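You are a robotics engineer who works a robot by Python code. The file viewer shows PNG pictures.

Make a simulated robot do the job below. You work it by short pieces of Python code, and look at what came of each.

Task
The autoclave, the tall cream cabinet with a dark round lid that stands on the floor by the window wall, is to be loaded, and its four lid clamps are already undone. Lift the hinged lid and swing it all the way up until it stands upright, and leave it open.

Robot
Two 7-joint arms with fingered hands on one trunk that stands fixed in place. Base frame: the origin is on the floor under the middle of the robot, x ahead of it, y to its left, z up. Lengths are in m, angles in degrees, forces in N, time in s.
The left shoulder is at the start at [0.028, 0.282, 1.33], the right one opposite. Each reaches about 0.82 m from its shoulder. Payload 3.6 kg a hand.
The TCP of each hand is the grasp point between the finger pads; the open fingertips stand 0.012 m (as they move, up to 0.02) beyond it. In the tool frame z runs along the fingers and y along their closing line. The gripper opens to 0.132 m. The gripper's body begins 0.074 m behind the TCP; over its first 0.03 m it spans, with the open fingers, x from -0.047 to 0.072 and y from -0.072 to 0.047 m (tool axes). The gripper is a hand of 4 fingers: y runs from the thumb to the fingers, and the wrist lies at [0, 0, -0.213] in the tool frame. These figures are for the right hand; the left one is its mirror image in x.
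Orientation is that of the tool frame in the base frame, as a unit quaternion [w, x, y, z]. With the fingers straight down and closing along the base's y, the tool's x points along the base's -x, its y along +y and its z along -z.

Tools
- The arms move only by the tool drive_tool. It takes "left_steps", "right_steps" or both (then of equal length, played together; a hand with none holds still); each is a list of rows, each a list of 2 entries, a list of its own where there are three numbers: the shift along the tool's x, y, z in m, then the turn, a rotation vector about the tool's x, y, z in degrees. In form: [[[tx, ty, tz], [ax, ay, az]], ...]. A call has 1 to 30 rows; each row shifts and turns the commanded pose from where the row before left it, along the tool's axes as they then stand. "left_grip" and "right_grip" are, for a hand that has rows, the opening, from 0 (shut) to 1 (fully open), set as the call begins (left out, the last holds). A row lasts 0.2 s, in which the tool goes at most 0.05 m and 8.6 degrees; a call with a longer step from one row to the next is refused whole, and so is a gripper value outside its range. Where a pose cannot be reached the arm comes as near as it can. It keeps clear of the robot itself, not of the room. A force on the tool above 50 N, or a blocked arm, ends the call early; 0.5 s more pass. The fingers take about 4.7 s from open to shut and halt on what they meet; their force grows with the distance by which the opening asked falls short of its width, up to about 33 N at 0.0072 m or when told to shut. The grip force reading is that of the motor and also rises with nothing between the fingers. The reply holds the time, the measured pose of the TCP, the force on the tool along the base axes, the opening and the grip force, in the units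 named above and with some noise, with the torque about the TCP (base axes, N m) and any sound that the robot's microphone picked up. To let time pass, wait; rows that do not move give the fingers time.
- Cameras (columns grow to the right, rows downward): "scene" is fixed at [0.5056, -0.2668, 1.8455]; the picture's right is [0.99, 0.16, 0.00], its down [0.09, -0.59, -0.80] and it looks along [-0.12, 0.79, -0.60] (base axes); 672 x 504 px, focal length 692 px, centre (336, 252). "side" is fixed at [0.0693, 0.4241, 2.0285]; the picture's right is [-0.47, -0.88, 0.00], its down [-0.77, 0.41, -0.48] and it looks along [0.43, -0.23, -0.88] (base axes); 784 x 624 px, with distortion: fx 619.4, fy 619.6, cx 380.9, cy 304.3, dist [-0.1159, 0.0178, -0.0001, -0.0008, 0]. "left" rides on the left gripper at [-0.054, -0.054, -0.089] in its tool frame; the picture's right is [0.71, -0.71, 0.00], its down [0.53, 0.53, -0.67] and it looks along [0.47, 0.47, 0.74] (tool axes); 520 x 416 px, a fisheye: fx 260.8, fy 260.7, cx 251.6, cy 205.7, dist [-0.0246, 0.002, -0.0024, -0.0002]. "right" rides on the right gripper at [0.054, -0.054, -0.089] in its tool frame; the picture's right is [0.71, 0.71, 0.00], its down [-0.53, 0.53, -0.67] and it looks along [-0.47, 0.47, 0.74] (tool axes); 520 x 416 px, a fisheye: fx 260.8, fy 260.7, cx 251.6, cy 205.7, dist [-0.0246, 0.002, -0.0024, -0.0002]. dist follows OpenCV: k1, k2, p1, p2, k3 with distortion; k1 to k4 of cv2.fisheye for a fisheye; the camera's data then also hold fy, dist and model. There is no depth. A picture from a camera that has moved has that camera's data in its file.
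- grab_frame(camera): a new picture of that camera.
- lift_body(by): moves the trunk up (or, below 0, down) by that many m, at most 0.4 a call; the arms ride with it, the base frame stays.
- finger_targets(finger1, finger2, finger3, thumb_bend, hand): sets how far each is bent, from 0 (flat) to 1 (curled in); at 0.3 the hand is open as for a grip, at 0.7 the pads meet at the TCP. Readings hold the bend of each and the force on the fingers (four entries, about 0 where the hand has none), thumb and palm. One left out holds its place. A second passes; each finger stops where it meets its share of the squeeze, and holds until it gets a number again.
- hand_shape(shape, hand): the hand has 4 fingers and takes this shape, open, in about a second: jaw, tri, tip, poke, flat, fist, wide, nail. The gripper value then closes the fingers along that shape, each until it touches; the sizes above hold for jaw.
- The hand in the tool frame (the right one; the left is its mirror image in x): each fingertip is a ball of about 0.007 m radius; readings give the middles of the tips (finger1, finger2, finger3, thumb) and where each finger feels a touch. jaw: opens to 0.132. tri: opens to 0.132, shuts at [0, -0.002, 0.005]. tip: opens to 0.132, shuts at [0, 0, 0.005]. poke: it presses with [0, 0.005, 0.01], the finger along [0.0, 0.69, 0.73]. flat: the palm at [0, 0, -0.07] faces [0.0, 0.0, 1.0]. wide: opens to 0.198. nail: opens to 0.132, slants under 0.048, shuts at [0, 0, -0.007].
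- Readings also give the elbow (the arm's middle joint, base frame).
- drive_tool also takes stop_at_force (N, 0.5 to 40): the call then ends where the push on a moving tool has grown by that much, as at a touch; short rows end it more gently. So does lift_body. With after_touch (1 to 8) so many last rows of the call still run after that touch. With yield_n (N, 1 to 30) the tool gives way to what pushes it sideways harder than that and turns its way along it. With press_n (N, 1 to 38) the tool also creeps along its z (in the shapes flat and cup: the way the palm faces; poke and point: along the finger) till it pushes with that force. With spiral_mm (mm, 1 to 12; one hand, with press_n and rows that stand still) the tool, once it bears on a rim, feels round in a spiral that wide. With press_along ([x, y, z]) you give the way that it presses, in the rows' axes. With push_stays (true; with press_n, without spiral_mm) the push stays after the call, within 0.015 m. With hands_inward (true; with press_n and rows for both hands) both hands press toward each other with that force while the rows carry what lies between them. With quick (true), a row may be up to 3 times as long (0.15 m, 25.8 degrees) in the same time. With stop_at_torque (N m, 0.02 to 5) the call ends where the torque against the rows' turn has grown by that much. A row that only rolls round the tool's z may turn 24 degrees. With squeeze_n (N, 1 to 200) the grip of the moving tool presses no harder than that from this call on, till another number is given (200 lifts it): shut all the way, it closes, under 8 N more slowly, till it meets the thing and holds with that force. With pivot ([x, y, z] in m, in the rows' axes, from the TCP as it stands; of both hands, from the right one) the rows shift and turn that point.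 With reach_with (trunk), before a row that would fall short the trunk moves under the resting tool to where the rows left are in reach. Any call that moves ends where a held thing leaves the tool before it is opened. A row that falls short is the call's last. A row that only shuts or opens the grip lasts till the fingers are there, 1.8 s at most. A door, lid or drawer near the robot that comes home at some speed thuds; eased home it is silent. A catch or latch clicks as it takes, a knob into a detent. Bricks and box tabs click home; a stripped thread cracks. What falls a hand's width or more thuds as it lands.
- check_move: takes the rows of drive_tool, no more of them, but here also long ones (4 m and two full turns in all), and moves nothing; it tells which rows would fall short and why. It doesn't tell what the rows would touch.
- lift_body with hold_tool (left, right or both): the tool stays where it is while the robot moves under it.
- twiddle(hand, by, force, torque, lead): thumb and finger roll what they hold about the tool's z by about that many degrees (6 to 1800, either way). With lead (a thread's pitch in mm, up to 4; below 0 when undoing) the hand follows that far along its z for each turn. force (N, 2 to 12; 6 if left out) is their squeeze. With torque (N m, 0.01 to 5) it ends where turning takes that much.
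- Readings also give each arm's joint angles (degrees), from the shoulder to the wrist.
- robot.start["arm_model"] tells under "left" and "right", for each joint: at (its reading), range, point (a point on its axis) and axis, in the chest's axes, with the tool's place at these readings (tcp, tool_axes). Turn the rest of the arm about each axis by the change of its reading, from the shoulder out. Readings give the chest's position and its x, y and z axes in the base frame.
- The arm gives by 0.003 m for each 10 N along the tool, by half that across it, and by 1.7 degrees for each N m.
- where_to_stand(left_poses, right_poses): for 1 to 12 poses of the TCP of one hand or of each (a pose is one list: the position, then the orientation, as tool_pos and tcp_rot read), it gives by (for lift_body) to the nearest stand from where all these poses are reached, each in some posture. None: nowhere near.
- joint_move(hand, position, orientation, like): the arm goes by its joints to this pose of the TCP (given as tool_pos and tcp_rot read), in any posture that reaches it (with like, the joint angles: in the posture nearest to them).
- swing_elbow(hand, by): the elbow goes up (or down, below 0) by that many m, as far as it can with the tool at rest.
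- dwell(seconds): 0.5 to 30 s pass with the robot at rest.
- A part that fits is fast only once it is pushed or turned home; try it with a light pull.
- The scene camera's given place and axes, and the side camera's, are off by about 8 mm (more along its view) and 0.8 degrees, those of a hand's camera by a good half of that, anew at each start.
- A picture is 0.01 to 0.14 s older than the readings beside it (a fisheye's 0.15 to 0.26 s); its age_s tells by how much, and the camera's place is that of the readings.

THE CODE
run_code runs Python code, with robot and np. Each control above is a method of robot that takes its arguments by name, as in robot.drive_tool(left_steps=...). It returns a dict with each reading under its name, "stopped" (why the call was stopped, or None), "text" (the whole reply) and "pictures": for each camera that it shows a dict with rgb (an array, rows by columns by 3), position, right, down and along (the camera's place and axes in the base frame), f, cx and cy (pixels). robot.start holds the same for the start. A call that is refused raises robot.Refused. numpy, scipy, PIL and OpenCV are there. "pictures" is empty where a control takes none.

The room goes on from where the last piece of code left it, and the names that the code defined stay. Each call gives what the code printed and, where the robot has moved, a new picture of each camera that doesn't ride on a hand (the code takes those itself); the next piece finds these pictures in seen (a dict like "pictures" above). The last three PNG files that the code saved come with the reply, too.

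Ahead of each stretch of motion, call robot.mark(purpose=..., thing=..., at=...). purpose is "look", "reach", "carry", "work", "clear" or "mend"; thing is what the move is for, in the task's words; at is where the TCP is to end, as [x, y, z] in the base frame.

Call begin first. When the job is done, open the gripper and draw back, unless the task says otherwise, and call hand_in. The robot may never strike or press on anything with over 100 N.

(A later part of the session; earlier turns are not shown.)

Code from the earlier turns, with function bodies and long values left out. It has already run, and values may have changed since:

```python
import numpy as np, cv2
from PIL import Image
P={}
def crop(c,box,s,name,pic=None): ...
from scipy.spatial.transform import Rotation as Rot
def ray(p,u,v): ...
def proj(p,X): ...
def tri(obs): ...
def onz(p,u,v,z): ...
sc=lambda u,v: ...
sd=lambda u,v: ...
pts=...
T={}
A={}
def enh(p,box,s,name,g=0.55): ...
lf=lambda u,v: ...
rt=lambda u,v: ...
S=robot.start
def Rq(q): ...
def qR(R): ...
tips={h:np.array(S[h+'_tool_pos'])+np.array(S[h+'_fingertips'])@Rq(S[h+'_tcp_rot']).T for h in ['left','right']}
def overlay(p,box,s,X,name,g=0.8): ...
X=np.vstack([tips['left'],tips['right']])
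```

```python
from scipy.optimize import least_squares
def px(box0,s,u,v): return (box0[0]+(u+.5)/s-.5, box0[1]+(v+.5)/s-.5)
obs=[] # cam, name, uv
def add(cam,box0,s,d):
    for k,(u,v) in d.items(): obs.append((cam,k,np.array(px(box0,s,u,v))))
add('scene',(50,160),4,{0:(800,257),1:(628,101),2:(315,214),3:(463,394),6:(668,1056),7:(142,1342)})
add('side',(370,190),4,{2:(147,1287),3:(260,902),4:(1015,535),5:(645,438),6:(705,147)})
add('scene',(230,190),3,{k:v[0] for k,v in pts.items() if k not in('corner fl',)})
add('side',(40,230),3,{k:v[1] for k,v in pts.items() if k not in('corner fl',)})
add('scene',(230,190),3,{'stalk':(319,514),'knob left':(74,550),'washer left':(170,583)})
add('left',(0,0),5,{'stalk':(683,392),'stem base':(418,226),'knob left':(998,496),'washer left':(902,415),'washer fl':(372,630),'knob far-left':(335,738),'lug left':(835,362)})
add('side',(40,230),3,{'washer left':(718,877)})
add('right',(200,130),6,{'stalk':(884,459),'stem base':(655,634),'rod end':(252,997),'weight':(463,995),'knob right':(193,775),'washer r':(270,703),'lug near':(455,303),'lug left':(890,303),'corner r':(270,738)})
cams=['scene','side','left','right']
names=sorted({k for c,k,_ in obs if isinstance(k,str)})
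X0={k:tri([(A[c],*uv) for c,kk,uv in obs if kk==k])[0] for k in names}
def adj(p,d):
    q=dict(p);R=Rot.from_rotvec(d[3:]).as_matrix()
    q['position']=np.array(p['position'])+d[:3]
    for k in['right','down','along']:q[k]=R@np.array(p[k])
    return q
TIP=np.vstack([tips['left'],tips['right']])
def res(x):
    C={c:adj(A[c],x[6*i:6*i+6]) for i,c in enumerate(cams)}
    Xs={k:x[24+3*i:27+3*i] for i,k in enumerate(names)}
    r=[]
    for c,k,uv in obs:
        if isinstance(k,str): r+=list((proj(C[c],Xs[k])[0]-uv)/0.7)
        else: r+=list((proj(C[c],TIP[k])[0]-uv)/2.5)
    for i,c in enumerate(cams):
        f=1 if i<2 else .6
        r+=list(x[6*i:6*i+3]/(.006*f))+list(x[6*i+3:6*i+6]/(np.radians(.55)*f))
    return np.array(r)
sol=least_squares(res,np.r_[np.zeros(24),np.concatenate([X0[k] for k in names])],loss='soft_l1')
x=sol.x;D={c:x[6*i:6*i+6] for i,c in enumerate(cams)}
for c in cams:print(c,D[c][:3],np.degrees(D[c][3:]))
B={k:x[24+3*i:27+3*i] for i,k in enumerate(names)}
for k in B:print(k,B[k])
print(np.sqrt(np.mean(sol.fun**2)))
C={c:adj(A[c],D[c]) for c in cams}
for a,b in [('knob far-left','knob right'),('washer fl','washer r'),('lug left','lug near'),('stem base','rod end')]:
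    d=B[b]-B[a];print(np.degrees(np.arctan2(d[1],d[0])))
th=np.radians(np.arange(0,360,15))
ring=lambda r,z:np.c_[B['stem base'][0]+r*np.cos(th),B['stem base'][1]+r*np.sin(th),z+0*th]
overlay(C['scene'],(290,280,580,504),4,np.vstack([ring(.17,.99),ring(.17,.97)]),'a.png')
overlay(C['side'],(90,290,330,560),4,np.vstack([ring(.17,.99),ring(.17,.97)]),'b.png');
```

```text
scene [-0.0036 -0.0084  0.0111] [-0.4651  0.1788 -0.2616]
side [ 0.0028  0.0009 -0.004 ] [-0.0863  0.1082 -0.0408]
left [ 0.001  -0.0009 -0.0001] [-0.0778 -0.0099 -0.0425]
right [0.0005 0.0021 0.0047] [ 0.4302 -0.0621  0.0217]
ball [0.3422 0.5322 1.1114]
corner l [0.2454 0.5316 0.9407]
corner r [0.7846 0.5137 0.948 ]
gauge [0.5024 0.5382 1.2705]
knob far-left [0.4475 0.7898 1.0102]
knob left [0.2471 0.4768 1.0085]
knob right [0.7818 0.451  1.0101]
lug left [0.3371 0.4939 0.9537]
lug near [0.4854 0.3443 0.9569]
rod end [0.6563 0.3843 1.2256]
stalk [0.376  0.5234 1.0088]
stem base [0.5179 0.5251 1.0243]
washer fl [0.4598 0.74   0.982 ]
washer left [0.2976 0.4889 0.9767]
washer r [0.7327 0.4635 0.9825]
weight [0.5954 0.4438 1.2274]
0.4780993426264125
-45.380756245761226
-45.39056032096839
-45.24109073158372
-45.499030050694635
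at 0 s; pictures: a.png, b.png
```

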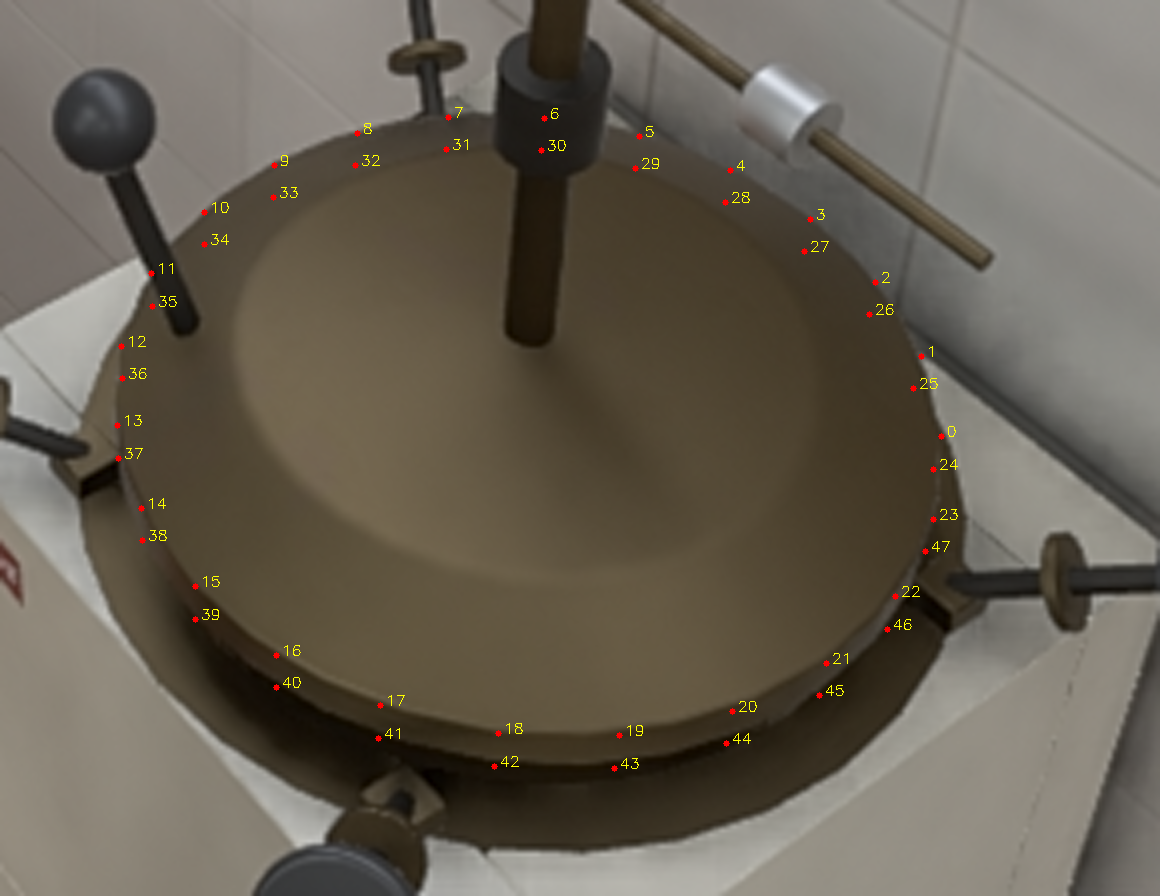

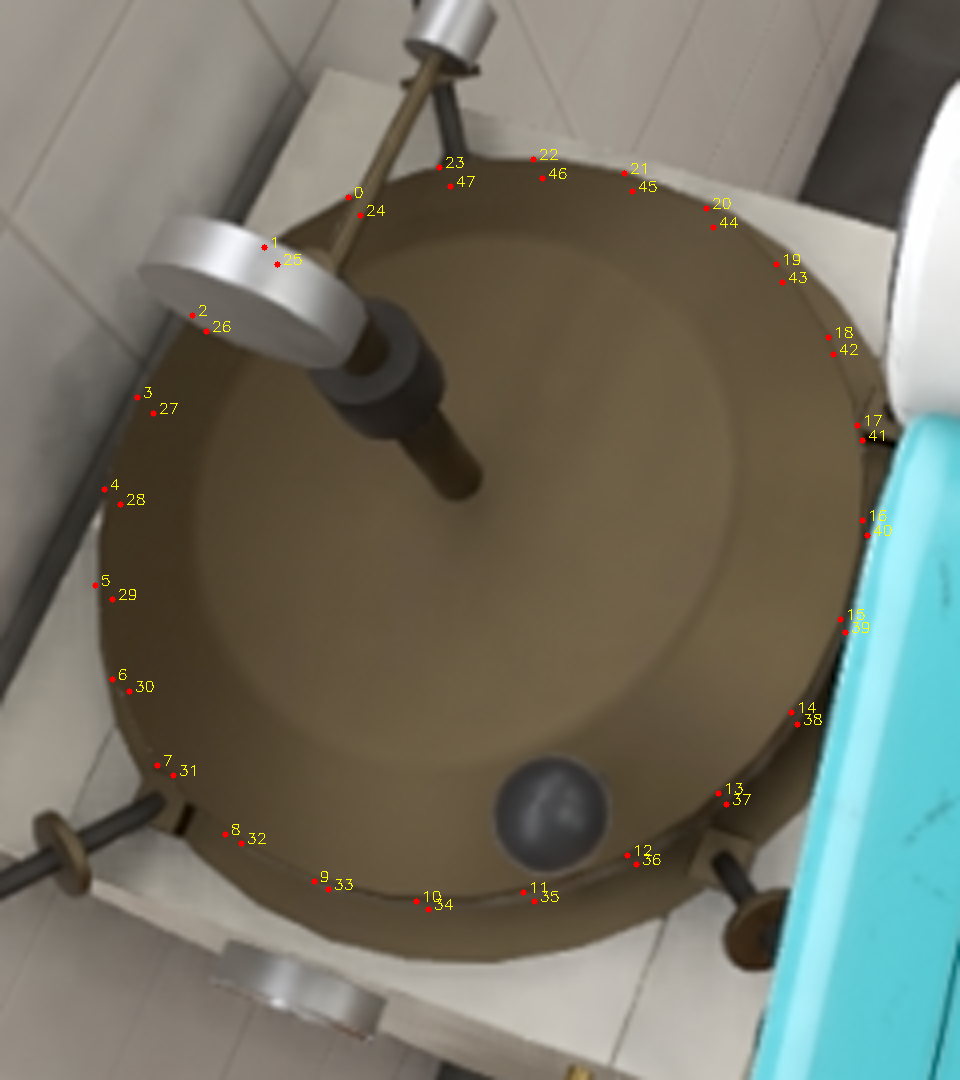

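```python
a=np.radians(-45.4);U=np.array([np.cos(a),np.sin(a),0]);Z=np.array([0,0,1.]);N=np.cross(Z,U)
print(U,N)
ctr=B['stem base'].copy();ball=B['ball'].copy()
H=ctr+0.17*U;H[2]=0.975
AX=np.cross(Z,U)  # rotates Z toward U
def rot(ax,deg):return Rot.from_rotvec(np.array(ax)*np.radians(deg)).as_matrix()
print(rot(AX,90)@Z)
M=S['arm_model']['left']
def fk(q,st=S):
    R=np.eye(3);t=np.zeros(3);J=[]
    for i in range(7):
        p=np.array(M['point'][i]);ax=np.array(M['axis'][i]);ax=ax/np.linalg.norm(ax)
        J.append(R@p+t)
        Ri=rot(ax,q[i]-M['at'][i]);t=t+R@(p-Ri@p);R=R@Ri
    Rc=np.array(st['chest axes']).T;pc=np.array(st['chest position'])
    return Rc@(R@np.array(M['tcp'])+t)+pc,Rc@R@np.array(M['tool_axes']).T,np.array(J)@Rc.T+pc
lo,hi=np.array(M['range']).T
def ik(p,R,q0,w=1e-4):
    def f(q):
        pp,RR,_=fk(q);return np.r_[pp-p,0.3*Rot.from_matrix(RR@R.T).as_rotvec(),w*0.3*(q-q0)]
    s=least_squares(f,np.clip(q0,lo+3.1,hi-3.1),bounds=(lo+3,hi-3));return s.x,np.linalg.norm(s.fun[:6])
def rows(poses,p0,R0):
    out=[]
    for p,R in poses:
        out.append([(R0.T@(p-p0)).tolist(),np.degrees(Rot.from_matrix(R0.T@R).as_rotvec()).tolist()]);p0,R0=p,R
    return out
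p0=np.array(S['left_tool_pos']);R0=Rq(S['left_tcp_rot'])
Rdown=np.diag([-1.,1,-1])
def grasp(tilt,yaw,roll): return rot(Z,yaw)@rot(U,90-tilt)@Rdown@rot([0,0,1],roll)
def swing(p,R,deg,H=H,AX=AX): Q=rot(AX,deg);return H+Q@(p-H),Q@R
def interp(pa,Ra,pb,Rb,s): return pa+(pb-pa)*s,Ra@Rot.from_rotvec(Rot.from_matrix(Ra.T@Rb).as_rotvec()*s).as_matrix()
for tilt,yaw,roll in [(15,0,0),(15,0,-90),(15,-15,0),(25,-10,0),(0,0,0)]:
    Rg=grasp(tilt,yaw,roll);pg=ball+0.015*Rg[:,2]
    pre=pg-0.09*Rg[:,2]
    poses=[interp(p0,R0,pre,Rg,s) for s in(.25,.5,.75,1)]+[(pg,Rg)]+[swing(pg,Rg,d) for d in range(15,106,15)]
    print('----',tilt,yaw,roll,Rg[:,2],'cam dir',Rg@[-.707,-.707,0])
    q=np.array(M['at'])
    for p,R in poses:
        q,e=ik(p,R,q);J=fk(q)[2];print(np.round(q),round(e,4),'elb',J[3].round(2),'wr',J[5].round(2))
    print(robot.check_move(left_steps=rows(poses,p0,R0))['text'])
```

```text
34.] 0.0461 elb [0.04 0.57 1.45] wr [0.22 0.34 1.47]
[ -63.  123.   55.  141. -129.   91.  -13.] 0.0891 elb [0.11 0.55 1.46] wr [0.25 0.33 1.33]
[ -63.  144.   18.  141. -161.   94.   25.] 0.0689 elb [0.19 0.49 1.47] wr [0.21 0.36 1.21]
[ -63.  144.   16.  135. -161.   88.   24.] 0.0478 elb [0.19 0.49 1.47] wr [0.23 0.38 1.21]
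[ -59.  144.   22.  136. -158.   94.    4.] 0.0 elb [0.18 0.49 1.48] wr [0.25 0.36 1.23]
[ -61.  144.   43.  131. -144.  100.  -25.] 0.0 elb [0.19 0.48 1.49] wr [0.3  0.3  1.29]
[ -63.  144.   59.  124. -139.  102.  -53.] 0.0375 elb [0.19 0.48 1.49] wr [0.34 0.27 1.34]
[ -63.  144.   65.  120. -140.  100.  -76.] 0.1012 elb [0.19 0.48 1.49] wr [0.35 0.26 1.38]
[ -63.  144.   67.  118. -144.   94.  -94.] 0.1745 elb [0.19 0.48 1.49] wr [0.36 0.26 1.39]
[ -63.  144.   66.  117. -148.   87. -109.] 0.2494 elb [0.19 0.48 1.49] wr [0.36 0.27 1.38]
[ -63.  144.   63.  117. -152.   79. -123.] 0.3214 elb [0.19 0.48 1.49] wr [0.36 0.27 1.37]
left hand would fall short: row 2, 3, 4, 5, 6, 7, 8, 9, 10, 11, 12 (row 2: joint 4 at its end (1 is at the shoulder); short by 0.043 m and 10.0 degrees; no clear posture reaches the last pose from here; it does with the tool turned by [-5.0, 5.0, -29.0] degrees about the base axes; with reach_with the robot looks for a place from which the rows are in reach)
left fingertips at the last pose, as now bent (base frame): [[0.742, 0.17, 1.17], [0.76, 0.152, 1.27], [0.673, 0.202, 1.295], [0.655, 0.221, 1.195]]
---- 15 0 -90 [ 0.6878  0.6782 -0.2588] cam dir [0.1794 0.1867 0.9658]
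[ 54. 144. -25. 140. -48.  70. -41.] 0.0 elb [-0.09  0.49  1.53] wr [0.17 0.37 1.54]
[ 46. 144. -37. 141. -71.  50. -19.] 0.0758 elb [-0.07  0.49  1.54] wr [0.2  0.41 1.48]
[ -21.  144.  -11.  141. -155.   49.   82.] 0.119 elb [0.1  0.48 1.56] wr [0.24 0.4  1.31]
[ -63.  144.   18.  141. -161.   94.  115.] 0.0689 elb [0.19 0.49 1.47] wr [0.21 0.36 1.21]
[ -63.  144.   16.  135. -161.   88.  114.] 0.0478 elb [0.19 0.49 1.47] wr [0.23 0.38 1.21]
[ -59.  144.   22.  136. -158.   94.   94.] 0.0 elb [0.18 0.49 1.48] wr [0.25 0.36 1.23]
[ -61.  144.   43.  131. -144.  100.   65.] 0.0 elb [0.19 0.48 1.49] wr [0.3  0.3  1.29]
[ -63.  144.   59.  124. -139.  102.   37.] 0.0374 elb [0.19 0.48 1.49] wr [0.34 0.27 1.34]
[ -63.  144.   65.  120. -140.  100.   14.] 0.1012 elb [0.19 0.48 1.49] wr [0.35 0.26 1.38]
[ -63.  144.   67.  118. -144.   94.   -4.] 0.1745 elb [0.19 0.48 1.49] wr [0.36 0.26 1.39]
[ -63.  144.   66.  117. -148.   87.  -19.] 0.2494 elb [0.19 0.48 1.49] wr [0.36 0.27 1.38]
[ -63.  144.   63.  117. -152.   79.  -33.] 0.3214 elb [0.19 0.48 1.49] wr [0.36 0.27 1.37]
left hand would fall short: row 2, 3, 4, 5, 6, 7, 8, 9, 10, 11, 12 (row 2: joint 4 at its end (1 is at the shoulder); short by 0.056 m and 20.0 degrees; no clear posture reaches the last pose from here; it does with the tool turned by [-5.0, 5.0, -29.0] degrees about the base axes; with reach_with the robot looks for a place from which the rows are in reach)
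left fingertips at the last pose, as now bent (base frame): [[0.76, 0.152, 1.27], [0.673, 0.202, 1.295], [0.655, 0.221, 1.195], [0.742, 0.17, 1.17]]
---- 15 -15 0 [ 0.8399  0.4771 -0.2588] cam dir [ 0.4954 -0.8685  0.0067]
[ 47. 135. -13. 139. -54.  82. -54.] 0.0 elb [-0.05  0.51  1.53] wr [0.19 0.35 1.54]
[ 33. 144. -21. 141. -73.  58. -56.] 0.0688 elb [-0.04  0.48  1.56] wr [0.21 0.38 1.48]
[  -4.  144.  -29.  141. -155.   36.    2.] 0.1158 elb [0.06 0.48 1.57] wr [0.22 0.44 1.33]
[ -33.    1.   30.  141. -161.   35. -133.] 0.0457 elb [-0.14  0.29  1.05] wr [0.11 0.42 1.14]
[  -6.   -9.   43.  136. -161.   54. -152.] 0.0001 elb [0.01 0.26 1.02] wr [0.18 0.44 1.16]
[   8.   -6.   51.  141. -161.   72. -169.] 0.0519 elb [0.08 0.27 1.02] wr [0.19 0.44 1.23]
[  37.   88.  -40.  141. -161.  100.  -67.] 0.0055 elb [0.12 0.58 1.34] wr [0.28 0.34 1.31]
[  72.   76.  -67.  131. -151.  112.  -78.] 0.0001 elb [0.22 0.53 1.37] wr [0.34 0.27 1.35]
[  96.   60.  -89.  113. -140.  112.  -83.] 0.0 elb [0.29 0.45 1.43] wr [0.41 0.2  1.37]
[  99.   42.  -93.   89. -138.  111.  -99.] 0.0 elb [0.33 0.36 1.42] wr [0.48 0.13 1.36]
[  98.   21.  -98.   56. -138.  105. -119.] 0.0 elb [0.35 0.25 1.39] wr [0.55 0.06 1.32]
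[  91.   -4.  -98.   11. -146.   89. -143.] 0.0314 elb [0.32 0.14 1.31] wr [0.58 0.01 1.27]
left hand would fall short: row 2, 3, 4, 5, 6, 7, 9, 10, 11, 12 (row 2: joint 4 at its end (1 is at the shoulder); short by 0.051 m and 12.0 degrees; no clear posture reaches the last pose from here; it does with the tool turned by [10.0, -10.0, -26.0] degrees about the base axes; with reach_with the robot looks for a place from which the rows are in reach)
left fingertips at the last pose, as now bent (base frame): [[0.73, 0.161, 1.163], [0.766, 0.162, 1.259], [0.681, 0.212, 1.291], [0.645, 0.211, 1.194]]
---- 25 -10 0 [ 0.746   0.5146 -0.4226] cam dir [ 0.5702 -0.8213  0.0063]
[ 44. 132.  -9. 137. -53.  86. -52.] 0.0 elb [-0.03  0.52  1.53] wr [0.2  0.35 1.54]
[ 32. 144. -18. 141. -70.  61. -55.] 0.048 elb [-0.04  0.48  1.57] wr [0.22 0.37 1.48]
[   3.  144.  -20.  141. -116.   42.  -25.] 0.0933 elb [0.04 0.47 1.58] wr [0.24 0.4  1.38]
[ -63.  104.   36.  141. -161.   70.  -25.] 0.0833 elb [0.01 0.58 1.41] wr [0.2  0.42 1.27]
[  13.  -18.   65.  139. -161.   72. -169.] 0.0258 elb [0.1  0.21 1.03] wr [0.17 0.45 1.18]
[   6.   94.  -20.  141. -161.   89.  -49.] 0.0084 elb [0.06 0.59 1.34] wr [0.25 0.39 1.28]
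[  44.   82.  -42.  138. -153.  112.  -67.] 0.0001 elb [0.15 0.57 1.33] wr [0.3  0.32 1.33]
[  97.   72.  -94.  124. -134.  112.  -63.] 0.0001 elb [0.24 0.5  1.44] wr [0.37 0.25 1.36]
[ 107.   53. -104.  104. -125.  112.  -74.] 0.0 elb [0.3  0.41 1.47] wr [0.44 0.18 1.37]
[ 106.   34. -107.   77. -124.  111.  -93.] 0.0 elb [0.34 0.31 1.45] wr [0.52 0.11 1.35]
[  99.    8. -112.   33. -128.  103. -120.] 0.0001 elb [0.34 0.19 1.36] wr [0.58 0.04 1.3 ]
[  90.   -5. -104.   11. -147.   96. -139.] 0.057 elb [0.32 0.14 1.3 ] wr [0.57 0.01 1.25]
left hand would fall short: row 2, 3, 4, 5, 6, 7, 8, 9, 10, 11, 12 (row 2: joint 4 at its end (1 is at the shoulder); short by 0.034 m and 7.0 degrees; no clear posture reaches the last pose from here; with reach_with the robot looks for a place from which the rows are in reach)
left fingertips at the last pose, as now bent (base frame): [[0.735, 0.174, 1.165], [0.765, 0.169, 1.264], [0.672, 0.202, 1.294], [0.642, 0.207, 1.196]]
---- 0 0 0 [ 0.712   0.7022 -0.    ] cam dir [ 0.702  -0.7119  0.007 ]
[ 27. 112.  19. 141. -62. 104. -33.] 0.0 elb [0.04 0.56 1.47] wr [0.19 0.32 1.53]
[-63. 115.  85. 141. -98. 100. -29.] 0.0707 elb [0.07 0.56 1.46] wr [0.23 0.32 1.45]
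[ -63.  144.   34.  141. -145.   96.   16.] 0.0961 elb [0.19 0.49 1.48] wr [0.24 0.31 1.25]
[ -63.  144.   18.  141. -161.  103.   26.] 0.1153 elb [0.19 0.49 1.47] wr [0.21 0.36 1.22]
[ -63.  144.   18.  136. -161.   99.   25.] 0.0919 elb [0.19 0.49 1.47] wr [0.23 0.38 1.21]
[ -63.  144.   26.  136. -161.  105.    3.] 0.0453 elb [0.19 0.49 1.47] wr [0.25 0.35 1.23]
[ -63.  144.   38.  134. -161.  106.  -22.] 0.0138 elb [0.19 0.49 1.48] wr [0.28 0.32 1.26]
[ -63.  144.   51.  128. -157.  102.  -49.] 0.0305 elb [0.19 0.48 1.48] wr [0.31 0.29 1.31]
[ -63.  144.   60.  123. -155.   95.  -73.] 0.0781 elb [0.19 0.48 1.49] wr [0.34 0.27 1.35]
[ -63.  144.   64.  119. -154.   86.  -93.] 0.1413 elb [0.19 0.48 1.49] wr [0.35 0.27 1.37]
[ -63.  144.   64.  117. -154.   77. -109.] 0.2111 elb [0.19 0.48 1.49] wr [0.36 0.27 1.37]
[ -63.  144.   62.  116. -155.   69. -123.] 0.2817 elb [0.19 0.48 1.49] wr [0.37 0.28 1.37]
left hand would fall short: row 2, 3, 4, 5, 6, 7, 8, 9, 10, 11, 12 (row 2: joint 4 at its end (1 is at the shoulder); short by 0.069 m and 19.0 degrees; another posture of the arm reaches the last pose; with reach_with the robot looks for a place from which the rows are in reach)
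left fingertips at the last pose, as now bent (base frame): [[0.738, 0.157, 1.168], [0.755, 0.138, 1.268], [0.685, 0.21, 1.294], [0.667, 0.228, 1.194]]
at 0 s; pictures: scene, side
```

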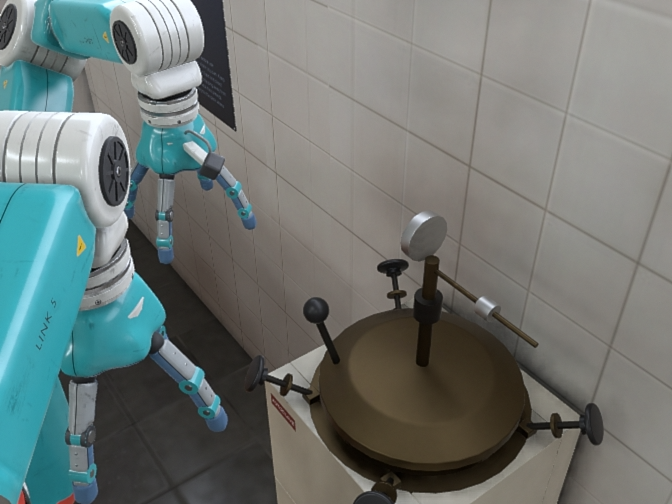

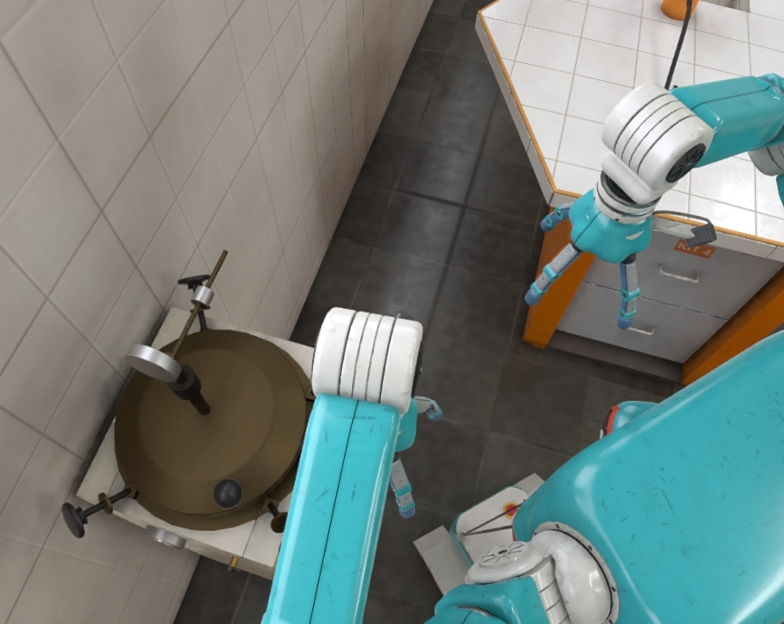

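```python
for q4 in [10,30,60,90,120,135,144]:
    q=np.array(M['at']);q[3]=q4;J=fk(q)[2];print(q4,np.linalg.norm(J[5]-J[1]).round(3),end='; ')
print()
sh=np.array([.028,.282,1.33])
def zdir(az,el): return np.array([np.cos(np.radians(el))*np.cos(np.radians(az)),np.cos(np.radians(el))*np.sin(np.radians(az)),-np.sin(np.radians(el))])
for el in [5,15,25,35,45,55]:
    for az in [-15,0,15,30,45,60,75]:
        z=zdir(az,el);w=ball-0.198*z
        d=[np.linalg.norm(swing(w,np.eye(3),g)[0]-sh) for g in [0,15,30,45,60,75,90,100]]
        print(el,az,'pre %.3f'%np.linalg.norm(w-.06*z-sh),np.round(d,2))
```

```text
10 0.603; 30 0.595; 60 0.549; 90 0.466; 120 0.351; 135 0.284; 144 0.242; 
5 -15 pre 0.378 [0.38 0.32 0.3  0.33 0.4  0.49 0.59 0.65]
5 0 pre 0.323 [0.34 0.28 0.26 0.3  0.38 0.47 0.56 0.63]
5 15 pre 0.277 [0.31 0.25 0.24 0.29 0.36 0.45 0.55 0.61]
5 30 pre 0.248 [0.29 0.24 0.24 0.29 0.37 0.45 0.54 0.59]
5 45 pre 0.246 [0.29 0.26 0.27 0.32 0.38 0.46 0.54 0.59]
5 60 pre 0.271 [0.31 0.29 0.31 0.35 0.41 0.48 0.55 0.59]
5 75 pre 0.316 [0.34 0.34 0.36 0.4  0.45 0.51 0.57 0.6 ]
15 -15 pre 0.357 [0.37 0.31 0.31 0.35 0.43 0.52 0.62 0.68]
15 0 pre 0.300 [0.33 0.27 0.27 0.32 0.41 0.5  0.6  0.66]
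15 15 pre 0.251 [0.29 0.24 0.25 0.31 0.39 0.49 0.58 0.64]
15 30 pre 0.220 [0.27 0.24 0.25 0.31 0.4  0.48 0.57 0.63]
15 45 pre 0.218 [0.27 0.25 0.28 0.34 0.41 0.49 0.57 0.62]
15 60 pre 0.245 [0.29 0.28 0.32 0.37 0.44 0.51 0.58 0.62]
15 75 pre 0.292 [0.32 0.33 0.36 0.41 0.47 0.54 0.6  0.64]
25 -15 pre 0.341 [0.36 0.31 0.32 0.38 0.46 0.55 0.65 0.71]
25 0 pre 0.285 [0.31 0.27 0.29 0.35 0.44 0.53 0.63 0.69]
25 15 pre 0.236 [0.28 0.25 0.27 0.34 0.43 0.52 0.61 0.67]
25 30 pre 0.206 [0.26 0.24 0.27 0.34 0.43 0.52 0.6  0.66]
25 45 pre 0.203 [0.26 0.25 0.29 0.36 0.44 0.53 0.61 0.66]
25 60 pre 0.231 [0.28 0.29 0.33 0.39 0.47 0.54 0.61 0.66]
25 75 pre 0.277 [0.31 0.33 0.37 0.43 0.5  0.56 0.63 0.67]
35 -15 pre 0.332 [0.35 0.32 0.34 0.4  0.49 0.58 0.68 0.74]
35 0 pre 0.280 [0.31 0.28 0.31 0.38 0.47 0.56 0.66 0.72]
35 15 pre 0.235 [0.28 0.26 0.3  0.37 0.46 0.55 0.65 0.7 ]
35 30 pre 0.208 [0.26 0.26 0.3  0.37 0.46 0.55 0.64 0.69]
35 45 pre 0.206 [0.26 0.27 0.32 0.39 0.47 0.56 0.64 0.69]
35 60 pre 0.230 [0.28 0.29 0.35 0.42 0.49 0.57 0.65 0.69]
35 75 pre 0.273 [0.31 0.33 0.38 0.45 0.52 0.59 0.66 0.7 ]
45 -15 pre 0.330 [0.35 0.33 0.36 0.43 0.52 0.61 0.7  0.76]
45 0 pre 0.285 [0.31 0.3  0.34 0.41 0.5  0.6  0.69 0.75]
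45 15 pre 0.248 [0.29 0.28 0.33 0.4  0.49 0.59 0.68 0.73]
45 30 pre 0.226 [0.28 0.28 0.33 0.41 0.5  0.59 0.67 0.72]
45 45 pre 0.224 [0.27 0.29 0.34 0.42 0.51 0.59 0.67 0.72]
45 60 pre 0.244 [0.29 0.31 0.37 0.44 0.52 0.6  0.68 0.72]
45 75 pre 0.279 [0.31 0.34 0.4  0.47 0.54 0.62 0.69 0.73]
55 -15 pre 0.336 [0.35 0.35 0.39 0.46 0.54 0.64 0.73 0.78]
55 0 pre 0.300 [0.33 0.32 0.37 0.44 0.53 0.63 0.71 0.77]
55 15 pre 0.273 [0.31 0.31 0.36 0.44 0.53 0.62 0.71 0.76]
55 30 pre 0.256 [0.3  0.31 0.36 0.44 0.53 0.62 0.7  0.75]
55 45 pre 0.255 [0.29 0.31 0.37 0.45 0.54 0.62 0.7  0.75]
55 60 pre 0.270 [0.3  0.33 0.39 0.47 0.55 0.63 0.71 0.75]
55 75 pre 0.296 [0.32 0.35 0.41 0.49 0.57 0.64 0.72 0.76]
at 0 s; pictures: none, as the robot has not moved
```

```python
PT=np.array(M['point']);AXS=np.array(M['axis']);AXS/=np.linalg.norm(AXS,axis=1)[:,None];AT=np.array(M['at'])
Ks=[np.array([[0,-a[2],a[1]],[a[2],0,-a[0]],[-a[1],a[0],0]]) for a in AXS];K2=[k@k for k in Ks]
Rc=np.array(S['chest axes']).T;pc=np.array(S['chest position']);TA=np.array(M['tool_axes']).T;TC=np.array(M['tcp']);I3=np.eye(3)
def fkj(q,dz=0):
    R=Rc;t=pc+[0,0,dz];J=np.zeros((7,3));W=np.zeros((7,3));d=np.radians(q-AT)
    for i in range(7):
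        J[i]=R@PT[i]+t;W[i]=R@AXS[i]
        R=R@(I3+np.sin(d[i])*Ks[i]+(1-np.cos(d[i]))*K2[i]);t=J[i]-R@PT[i]
    p=R@TC+t
    return p,R@TA,J,np.vstack([np.cross(W,p-J).T,W.T])
def ikf(p,R,q,dz=0,it=40):
    q=q.copy()
    for k in range(it):
        pp,RR,J,Jc=fkj(q,dz);e=np.r_[p-pp,cv2.Rodrigues(R@RR.T)[0].ravel()]
        if np.linalg.norm(e)<2e-4:return q,J,Jc
        dq=Jc.T@np.linalg.solve(Jc@Jc.T+1e-5*np.eye(6),e);dq*=min(1,.5/np.abs(dq).max());q+=np.degrees(dq)
    return None,None,None
rng=np.random.default_rng(0)
def sols(p,R,dz=0,n=60):
    out=[]
    for i in range(n):
        q,J,_=ikf(p,R,rng.uniform(lo,hi),dz)
        if q is None:continue
        q=(q+180)%360-180;m=np.minimum(q-lo,hi-q)[:6].min()
        if m>0:out.append((m,q,J))
    return sorted(out,key=lambda s:-s[0])
def graspz(az,el,roll=0): return grasp(el,az-44.6,roll)
import time;t=time.time()
for az,el in [(60,10),(45,5),(10,25)]:
    Rg=graspz(az,el);pg=ball+.015*Rg[:,2];print('---',az,el)
    for g in [0,15,30,45,60,75,90]:
        s=sols(*swing(pg,Rg,g),n=120)
        for nm,f in [('up j6+',lambda m,q,J:J[3][2]>1.33 and q[5]>0),('dn j6+',lambda m,q,J:J[3][2]<=1.33 and q[5]>0),('dn j6-',lambda m,q,J:J[3][2]<=1.33 and q[5]<0),('up j6-',lambda m,q,J:J[3][2]>1.33 and q[5]<0)]:
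            c=[x for x in s if f(*x)]
            if c:print(g,nm,round(c[0][0]),c[0][1].round(),c[0][2][3].round(2))
print(time.time()-t)
```

```text
--- 60 10
0 dn j6+ 14 [-12.  27.  -0. 130. 135.  81. -71.] [-0.02  0.42  1.05]
0 dn j6- 14 [-12.  25.   1. 130. -46. -79. 107.] [-0.02  0.41  1.05]
0 up j6- 1 [  81.   76. -134.  132.   12. -114. -158.] [0.21 0.54 1.38]
15 up j6+ 0 [ 105.   66. -146.  134. -148.  115.   14.] [0.26 0.48 1.45]
15 dn j6+ 11 [   1.   19.    0.  133.  127.   85. -101.] [0.05 0.38 1.03]
15 dn j6- 11 [  1.  20.  -0. 133. -52. -87.  80.] [0.05 0.39 1.04]
30 dn j6+ 16 [  15.    5.    1.  128.  114.   80. -128.] [0.13 0.3  1.04]
30 dn j6- 16 [ 15.   7.   0. 128. -65. -82.  53.] [0.13 0.31 1.04]
30 up j6- 1 [ 115.   56. -144.  129.   45. -114.  177.] [0.28 0.42 1.49]
45 up j6+ 1 [ 123.   41. -146.  118. -123.  108.  -20.] [0.29 0.34 1.52]
45 dn j6+ 26 [  27.    7.   -6.  118.  107.   85. -139.] [0.19 0.3  1.06]
45 dn j6- 26 [ 27.   7.  -7. 118. -72. -86.  42.] [0.19 0.3  1.06]
45 up j6- 2 [ 122.   42. -145.  118.   57. -109.  160.] [0.29 0.34 1.52]
60 up j6+ 6 [ 120.   32. -140.  103. -123.  109.  -44.] [0.31 0.29 1.5 ]
60 dn j6+ 24 [  38.   10.  -16.  102.  106.   91. -144.] [0.24 0.3  1.1 ]
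60 dn j6- 20 [ 36.  -3.  -5. 102. -84. -78.  33.] [0.22 0.24 1.09]
60 up j6- 4 [ 119.   34. -138.  103.   56. -111.  135.] [0.31 0.3  1.5 ]
75 up j6+ 8 [ 115.   21. -139.   83. -124.  106.  -67.] [0.33 0.24 1.46]
75 dn j6+ 27 [  46.    4.  -17.   82.  101.   87. -148.] [0.27 0.26 1.13]
75 dn j6- 19 [ 49.  11. -27.  83. -70. -96.  34.] [0.29 0.29 1.15]
75 up j6- 8 [ 115.   21. -139.   83.   56. -106.  113.] [0.33 0.24 1.46]
90 up j6+ 8 [  99.   14. -123.   57. -147.  107. -100.] [0.35 0.23 1.37]
90 dn j6+ 25 [  58.    2.  -25.   56.  104.   89. -146.] [0.3  0.23 1.18]
90 dn j6- 25 [ 58.   3. -28.  56. -73. -90.  35.] [0.3  0.23 1.18]
90 up j6- 11 [ 104.   10. -136.   57.   47. -102.   86.] [0.34 0.2  1.39]
--- 45 5
0 up j6+ 1 [  67.   85. -126.  133.  163.  110.   10.] [0.16 0.57 1.36]
0 dn j6+ 12 [-22.  48.  -7. 132. 138.  73. -51.] [-0.06  0.51  1.13]
0 dn j6- 12 [-23.  34.   1. 132. -43. -63. 117.] [-0.08  0.45  1.08]
0 up j6- 9 [  44.   89.  -98.  134.  -23. -106.  180.] [0.12 0.58 1.33]
15 dn j6+ 5 [ -9.  33.   1. 139. 144.  77. -94.] [-0.    0.45  1.07]
15 dn j6- 5 [ -9.  36.  -1. 139. -36. -80.  89.] [0.   0.47 1.08]
15 up j6- 3 [  79.   88. -120.  141.   -7. -112.  165.] [0.16 0.56 1.39]
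30 up j6+ 2 [ 114.   69. -145.  138. -159.  110.  -15.] [0.23 0.48 1.49]
30 dn j6+ 7 [  10.   21.   -1.  137.  139.   85. -127.] [0.1  0.39 1.05]
30 dn j6- 7 [ 10.  18.   1. 137. -42. -83.  51.] [0.1  0.38 1.04]
30 up j6- 2 [ 107.   75. -134.  139.   16. -113.  156.] [0.22 0.51 1.46]
45 up j6+ 5 [ 117.   61. -133.  129. -147.  110.  -37.] [0.26 0.44 1.5 ]
45 dn j6+ 16 [  24.    4.   -0.  128.  126.   80. -154.] [0.18 0.29 1.06]
45 dn j6- 16 [ 24.   7.  -2. 128. -53. -83.  29.] [0.18 0.31 1.06]
45 up j6- 7 [ 122.   57. -140.  129.   37. -106.  148.] [0.26 0.42 1.52]
60 up j6+ 10 [ 119.   47. -130.  114. -136.  105.  -55.] [0.29 0.37 1.51]
60 dn j6+ 26 [  36.    8.  -10.  113.  122.   89. -158.] [0.24 0.3  1.1 ]
60 dn j6- 23 [ 37.  12. -13. 113. -56. -92.  25.] [0.24 0.31 1.1 ]
60 up j6- 3 [ 110.   53. -118.  115.   36. -112.  117.] [0.3  0.4  1.48]
75 up j6+ 14 [ 116.   34. -127.   94. -132.  101.  -75.] [0.32 0.3  1.49]
75 dn j6+ 27 [  46.    4.  -15.   93.  117.   88. -162.] [0.27 0.26 1.13]
75 dn j6- 23 [ 45.   0. -11.  93. -67. -84.  17.] [0.26 0.24 1.12]
75 up j6- 16 [ 118.   32. -131.   94.   51.  -99.  107.] [0.32 0.29 1.5 ]
90 up j6+ 16 [ 106.   21. -120.   69. -137.   99. -100.] [0.34 0.25 1.42]
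90 dn j6+ 24 [  56.    1.  -19.   68.  116.   88. -160.] [0.3  0.23 1.17]
90 dn j6- 21 [ 59.   7. -30.  68. -53. -94.  24.] [0.31 0.25 1.19]
90 up j6- 16 [ 111.   17. -131.   69.   53.  -94.   85.] [0.34 0.23 1.44]
--- 10 25
0 up j6+ 13 [-28. 120. -30. 131. 138.  51.  18.] [0.06 0.56 1.46]
0 dn j6+ 13 [ -34.   45.   26.  131. -146.   40. -111.] [-0.12  0.5   1.15]
0 dn j6- 14 [-51.  79.  17. 130. -10. -30. 137.] [-0.09  0.58  1.31]
0 up j6- 12 [ -21.  118.  -36.  132.  -41.  -50. -164.] [0.05 0.57 1.45]
15 up j6+ 4 [114.  15. 139. 140. 150.  85.  81.] [0.33 0.25 1.46]
15 dn j6+ 6 [ -24.   68.   24.  138. -147.   66.  -96.] [-0.04  0.57  1.23]
15 dn j6- 5 [-22.  65.  24. 139.  34. -68.  80.] [-0.04  0.57  1.21]
15 up j6- 7 [-50.  93.  33. 137.  25. -51. 114.] [-0.03  0.59  1.37]
30 up j6+ 12 [ -49.  116.   46.  132. -132.   65.  -71.] [0.07 0.56 1.45]
30 dn j6+ 5 [ 59. -17.  60. 139. 146. 104. 149.] [0.28 0.17 1.17]
30 dn j6- 8 [ 14.  77.   1. 136.  42. -94.  82.] [0.09 0.58 1.27]
30 up j6- 11 [-39. 117.  35. 133.  49. -64. 110.] [0.07 0.56 1.46]
45 up j6+ 18 [ 119.   83. -115.  126. -119.   81.  -78.] [0.18 0.52 1.5 ]
45 dn j6+ 1 [ 64. -22.  46. 125. 123.  96. 153.] [0.28 0.13 1.2 ]
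45 dn j6- 9 [  56.  -13.   34.  125.  -50. -106.  -19.] [0.28 0.18 1.16]
45 up j6- 18 [ 90.  85. -79. 126.  58. -93.  94.] [0.19 0.54 1.43]
60 up j6+ 29 [ 123.   60. -118.  105. -105.   85.  -89.] [0.25 0.42 1.53]
60 dn j6+ 9 [ 61. -14.  25. 104. 117. 104. 167.] [0.29 0.17 1.19]
60 dn j6- 9 [  61.  -12.   23.  104.  -62. -106.  -12.] [0.29 0.18 1.19]
60 up j6- 21 [ 112.   63. -102.  105.   69.  -94.   88.] [0.26 0.44 1.49]
75 up j6+ 24 [ 121.   36. -123.   76.  -92.   87. -106.] [0.31 0.3  1.52]
75 dn j6+ 10 [ 69. -13.  22.  75. 110. 103. 176.] [0.31 0.16 1.23]
75 dn j6- 10 [  69.  -13.   22.   75.  -70. -103.   -4.] [0.31 0.16 1.23]
75 up j6- 20 [ 115.   39. -112.   76.   79.  -95.   73.] [0.31 0.32 1.49]
90 up j6+ 15 [ 100.    6.  -97.   17. -122.  100. -143.] [0.34 0.17 1.37]
90 up j6- 15 [ 102.    6. -110.   17.   72.  -98.   38.] [0.33 0.17 1.37]
3.757427453994751
at 0 s; pictures: none, as the robot has not moved
```

```python
sdir=B['stalk']-ball;sdir/=np.linalg.norm(sdir);print(sdir)
DEP=0.012
def frame(z,s):
    z=z/np.linalg.norm(z);g=s-z*(s@z);g/=np.linalg.norm(g)   # g = tool (1,-1,0)/sqrt2
    h=np.cross(z,g)                                          # h = tool (1,1,0)/sqrt2
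    return np.c_[(g+h)/2**.5,(h-g)/2**.5,z]
def pose_at(g,par,H=H,ball=ball):
    az0,el0,az1,el1,g0=par
    s=np.clip((g-g0)/(95-g0),0,1.3)
    R=frame(zdir(az0+(az1-az0)*s,el0+(el1-el0)*s),sdir)
    return swing(ball+DEP*R[:,2],R,g,H)
def bez(a,b,c,d,s):return (1-s)**3*a+3*s*(1-s)**2*b+3*s*s*(1-s)*c+s**3*d
def approach(par,back=.06,n=8):
    pg,Rg=pose_at(0,par);pre=pg-back*Rg[:,2]+[0,0,.01]
    out=[]
    for s in np.arange(1,n+1)/n:
        out.append((bez(p0,p0+[.06,.08,-.05],pre+[0,0,.09],pre,s),interp(p0,R0,pre,Rg,s**1.3)[1]))
    return out
def track(poses,q):
    out=[]
    for p,R in poses:
        pa,Ra,_,_=fkj(q)
        for s in(.25,.5,.75,1):
            qq,J,Jc=ikf(*interp(pa,Ra,p,R,s),q)
            if qq is None:return out
            q=qq
        out.append((q,J))
    return out
for par in [(10,45,40,5,20),(0,55,40,5,20),(20,40,42,5,20),(0,40,35,5,25),(25,50,42,5,15)]:
    poses=approach(par)+[pose_at(g,par) for g in range(0,101,10)]
    print('---',par)
    print(np.round([np.linalg.norm(p-.213*R[:,2]-sh) for p,R in poses],2))
    if par[0]==10:
        for q,J in track(poses,AT.copy()):print(q.round(),J[3].round(2),J[5].round(2))
    print(robot.check_move(left_steps=rows(poses,p0,R0))['text'])
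```

```text
[ 0.3115 -0.0813 -0.9468]
--- (10, 45, 40, 5, 20)
[0.35 0.34 0.33 0.31 0.29 0.28 0.26 0.26 0.3  0.28 0.3  0.31 0.34 0.38
 0.42 0.46 0.51 0.54 0.58]
[ 24. 124.  13. 119. -44. 101. -53.] [0.01 0.54 1.51] [0.24 0.38 1.6 ]
[ 36. 100.  10. 122. -59. 116. -45.] [0.07 0.58 1.41] [0.24 0.4  1.57]
[ 24.  88.  25. 125. -73. 123. -50.] [0.09 0.59 1.35] [0.24 0.43 1.54]
[ 15.  77.  34. 129. -86. 125. -60.] [0.08 0.59 1.29] [0.23 0.45 1.5 ]
[  6.  68.  41. 132. -99. 123. -72.] [0.06 0.58 1.23] [0.21 0.47 1.45]
[  -2.   59.   45.  135. -110.  116.  -85.] [0.03 0.56 1.18] [0.2  0.48 1.41]
[ -10.   49.   47.  138. -119.  105.  -97.] [-0.01  0.53  1.14] [0.18 0.5  1.36]
[ -16.   39.   46.  139. -126.   93. -109.] [-0.05  0.49  1.1 ] [0.16 0.5  1.31]
[ -14.   35.   36.  131. -135.   84. -113.] [-0.03  0.47  1.09] [0.2  0.51 1.25]
[  -3.   46.   29.  134. -138.  100. -104.] [0.03 0.52 1.12] [0.24 0.47 1.32]
[  13.   55.   16.  132. -138.  115.  -98.] [0.11 0.54 1.17] [0.29 0.42 1.37]
[  30.   59.   -0.  130. -144.  123.  -93.] [0.17 0.53 1.21] [0.32 0.36 1.39]
[  46.   57.  -18.  124. -152.  130.  -93.] [0.23 0.51 1.25] [0.36 0.3  1.41]
[  58.   52.  -33.  116. -159.  132.  -97.] [0.27 0.47 1.27] [0.4  0.25 1.41]
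[  68.   46.  -46.  106. -166.  130. -101.] [0.31 0.43 1.3 ] [0.43 0.19 1.39]
[  75.   40.  -56.   94. -171.  126. -106.] [0.33 0.39 1.31] [0.47 0.14 1.37]
[  79.   32.  -65.   81. -175.  119. -110.] [0.34 0.34 1.32] [0.5  0.1  1.34]
[  82.   24.  -72.   67. -178.  110. -115.] [0.35 0.29 1.31] [0.53 0.06 1.3 ]
[  82.   14.  -78.   51. -180.   99. -120.] [0.35 0.24 1.3 ] [0.55 0.04 1.25]
every row is in reach
left fingertips at the last pose, as now bent (base frame): [[0.733, 0.158, 1.202], [0.728, 0.168, 1.304], [0.652, 0.237, 1.293], [0.658, 0.227, 1.191]]
--- (0, 55, 40, 5, 20)
[0.36 0.35 0.34 0.33 0.32 0.31 0.31 0.3  0.32 0.32 0.33 0.34 0.37 0.4
 0.44 0.48 0.51 0.55 0.58]
every row is in reach
left fingertips at the last pose, as now bent (base frame): [[0.733, 0.157, 1.202], [0.727, 0.167, 1.305], [0.653, 0.238, 1.293], [0.659, 0.228, 1.191]]
--- (20, 40, 42, 5, 20)
[0.35 0.34 0.32 0.3  0.27 0.25 0.23 0.23 0.28 0.26 0.28 0.3  0.33 0.37
 0.42 0.46 0.5  0.54 0.58]
left hand would fall short: row 14, 15, 16, 17, 18, 19 (row 14: joint 1, 2 at its end (1 is at the shoulder); short by 0.02 m and 4.0 degrees; another posture of the arm reaches the last pose; with reach_with the robot looks for a place from which the rows are in reach)
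left fingertips at the last pose, as now bent (base frame): [[0.734, 0.159, 1.202], [0.727, 0.167, 1.305], [0.651, 0.237, 1.293], [0.659, 0.228, 1.191]]
--- (0, 40, 35, 5, 25)
[0.35 0.34 0.32 0.31 0.29 0.28 0.27 0.28 0.31 0.29 0.3  0.31 0.34 0.37
 0.42 0.46 0.5  0.54 0.58]
every row is in reach
left fingertips at the last pose, as now bent (base frame): [[0.731, 0.157, 1.2], [0.732, 0.171, 1.302], [0.655, 0.239, 1.293], [0.653, 0.224, 1.191]]
--- (25, 50, 42, 5, 15)
[0.36 0.35 0.33 0.32 0.3  0.28 0.26 0.24 0.29 0.28 0.3  0.32 0.35 0.39
 0.43 0.47 0.51 0.54 0.58]
every row is in reach
left fingertips at the last pose, as now bent (base frame): [[0.734, 0.158, 1.202], [0.727, 0.167, 1.305], [0.652, 0.237, 1.293], [0.659, 0.228, 1.191]]
at 0 s; pictures: scene, side
```

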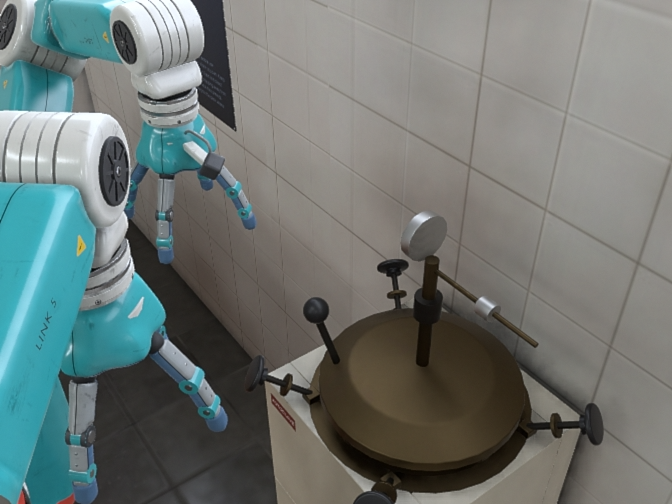

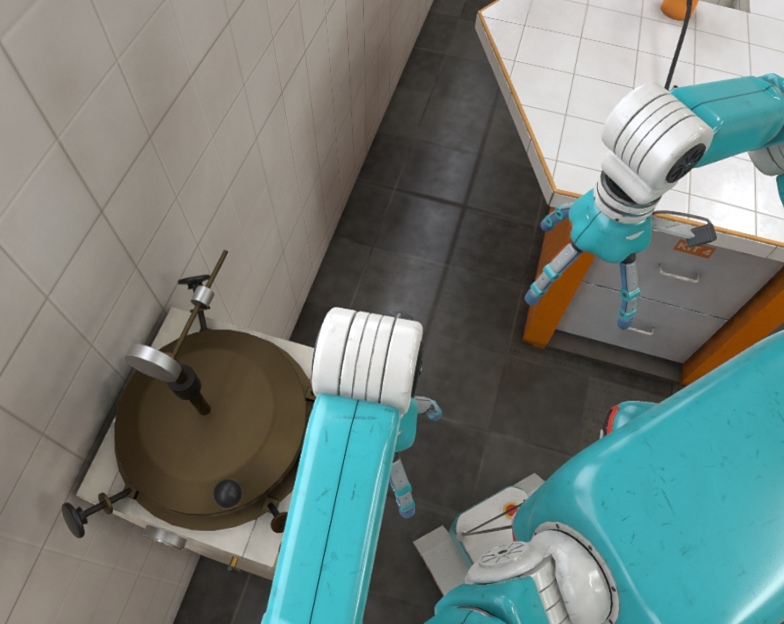

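```python
def approach(par,back=.065,n=12):
    pg,Rg=pose_at(0,par);pre=pg-back*Rg[:,2]+[0,0,.005]
    out=[]
    for t in np.arange(1,n+1)/n:
        s=0.5*t+0.5*(3*t*t-2*t**3)
        out.append((bez(p0,p0+[.04,.07,-.06],pre+[-.02,-.02,.08],pre,s),interp(p0,R0,pre,Rg,s)[1]))
    return out
for par in [(0,45,35,5,25),(5,45,35,5,25),(-5,45,35,5,25),(0,50,35,5,25),(0,40,35,5,25),(0,45,30,5,30),(0,45,35,10,30),(0,45,25,5,35)]:
    poses=approach(par)+[pose_at(g,par) for g in range(0,106,7)]
    r=rows(poses,p0,R0)
    print(par,np.linalg.norm(np.array(r)[:12],axis=2).max(0),np.round([np.linalg.norm(p-.213*R[:,2]-sh) for p,R in poses[-4:]],2),robot.check_move(left_steps=r)['text'].split('\n')[0])
```

```text
(0, 45, 35, 5, 25) [0.0362 5.8444] [0.52 0.55 0.57 0.59] every row is in reach
(5, 45, 35, 5, 25) [0.0359 5.3921] [0.52 0.55 0.57 0.59] every row is in reach
(-5, 45, 35, 5, 25) [0.0365 6.3869] [0.52 0.55 0.57 0.59] every row is in reach
(0, 50, 35, 5, 25) [0.0359 5.315 ] [0.53 0.55 0.57 0.59] every row is in reach
(0, 40, 35, 5, 25) [0.0365 6.3355] [0.52 0.55 0.57 0.6 ] every row is in reach
(0, 45, 30, 5, 30) [0.0362 5.8444] [0.53 0.55 0.57 0.59] every row is in reach
(0, 45, 35, 10, 30) [0.0362 5.8444] [0.54 0.57 0.59 0.61] every row is in reach
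(0, 45, 25, 5, 35) [0.0362 5.8444] [0.53 0.55 0.58 0.6 ] every row is in reach
at 0 s; pictures: scene, side
```

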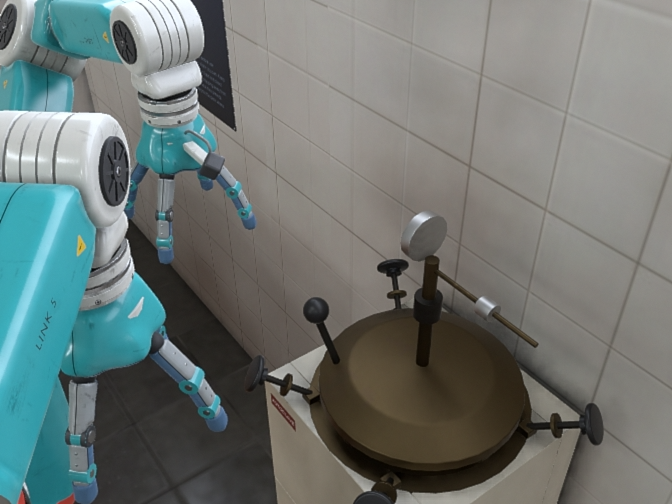

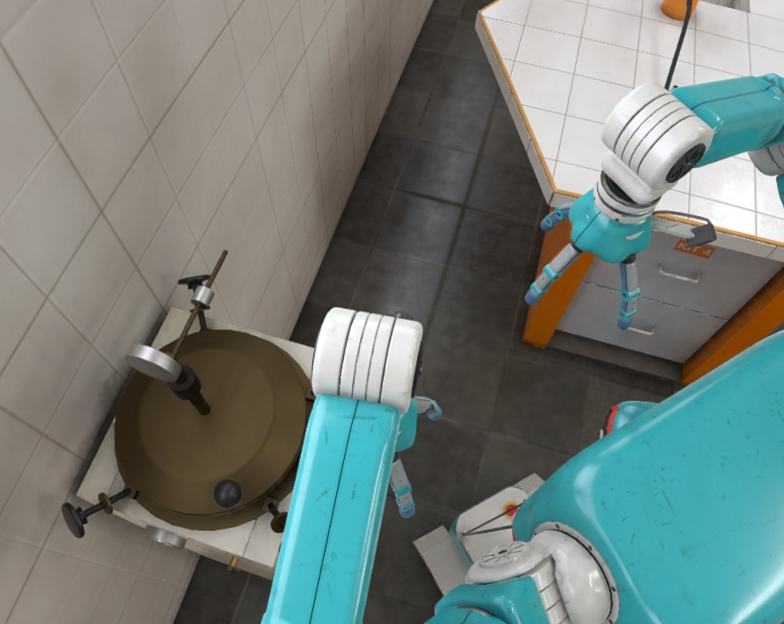

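```python
par=(0,45,33,5,25)
poses=approach(par)
pg,Rg=pose_at(0,par)
robot.mark(purpose='reach',thing='ball handle of the autoclave lid',at=pg.tolist())
r=robot.drive_tool(left_steps=rows(poses,p0,R0),left_grip=0.72)
cmd=poses[-1]
print(r['text']);print(cmd[0],qR(cmd[1]))
L=robot.grab_frame(camera='left')['pictures']['left']
tp=np.array(r['left_tool_pos'])+np.array(r['left_fingertips'])@Rq(r['left_tcp_rot']).T
print(overlay(L,(0,0,520,416),3,np.vstack([ball,B['stalk'],B['stem base'],B['knob far-left'],B['knob left'],tp]),'a.png'))
```

```text
time_s: 3.5
left_tool_pos: [0.3019, 0.5313, 1.1539]
left_tcp_rot: [0.366, 0.277, 0.881, 0.114]
left_wrist_force: [-0.7, 0.0, 1.1]
left_wrist_torque: [-0.03, 0.01, 0.0]
left_width: 0.0918
left_grasp_force: 0.0
left_shape: jaw
left_bend: [0.42, 0.42, 0.42, 0.42]
left_finger forces: [0.0, 0.1, 0.0, 0.1, 0.1, 0.0]
left_fingertips: [[-0.0543, 0.0002, 0.0047], [0.0006, 0.054, 0.005], [0.0542, 0.0001, 0.0048], [0.0007, -0.0539, 0.0052]]
left_joint angles: [-30.1, 48.7, 47.9, 134.2, -111.1, 76.3, -120.9]
left_elbow: [-0.1036, 0.5229, 1.1658]
right_tool_pos: [0.2858, 0.0457, 1.4373]
right_tcp_rot: [-0.001, 0.0, 1.0, 0.0]
right_wrist_force: [0.3, 0.2, 0.3]
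right_wrist_torque: [0.01, 0.01, -0.01]
right_width: 0.132
right_grasp_force: 0.1
right_shape: jaw
right_bend: [0.3, 0.3, 0.3, 0.3]
right_finger forces: [0.0, 0.0, 0.0, 0.0, 0.1, 0.1]
right_fingertips: [[0.0718, -0.0002, 0.0044], [-0.0008, 0.072, 0.0048], [-0.0722, 0.0003, 0.0055], [0.0007, -0.0722, 0.0037]]
right_joint angles: [125.4, 23.0, -58.4, 79.2, 124.0, -108.1, 4.6]
right_elbow: [0.282, -0.2225, 1.5439]
left joints allow a turn about the tool's z of: [60.0, -310.0]
trunk travel left (down, up): [-0.605, 0.071]
chest position: [-0.0002, -0.001, 1.3269]
chest axes: [[1.0, -0.0002, -0.0017], [0.0002, 1.0, 0.0], [0.0017, 0.0, 1.0]]
[0.3047 0.5322 1.1539] [0.365233560300097, 0.2758026973188551, 0.881751814710306, 0.11424121776855145]
[(769, 429), (917, 296), (618, 195), (676, 709), (1349, 358), (477, 368), (568, 740), (960, 739), (1052, 371)]
at 4 s; pictures: scene, side, a.png
```

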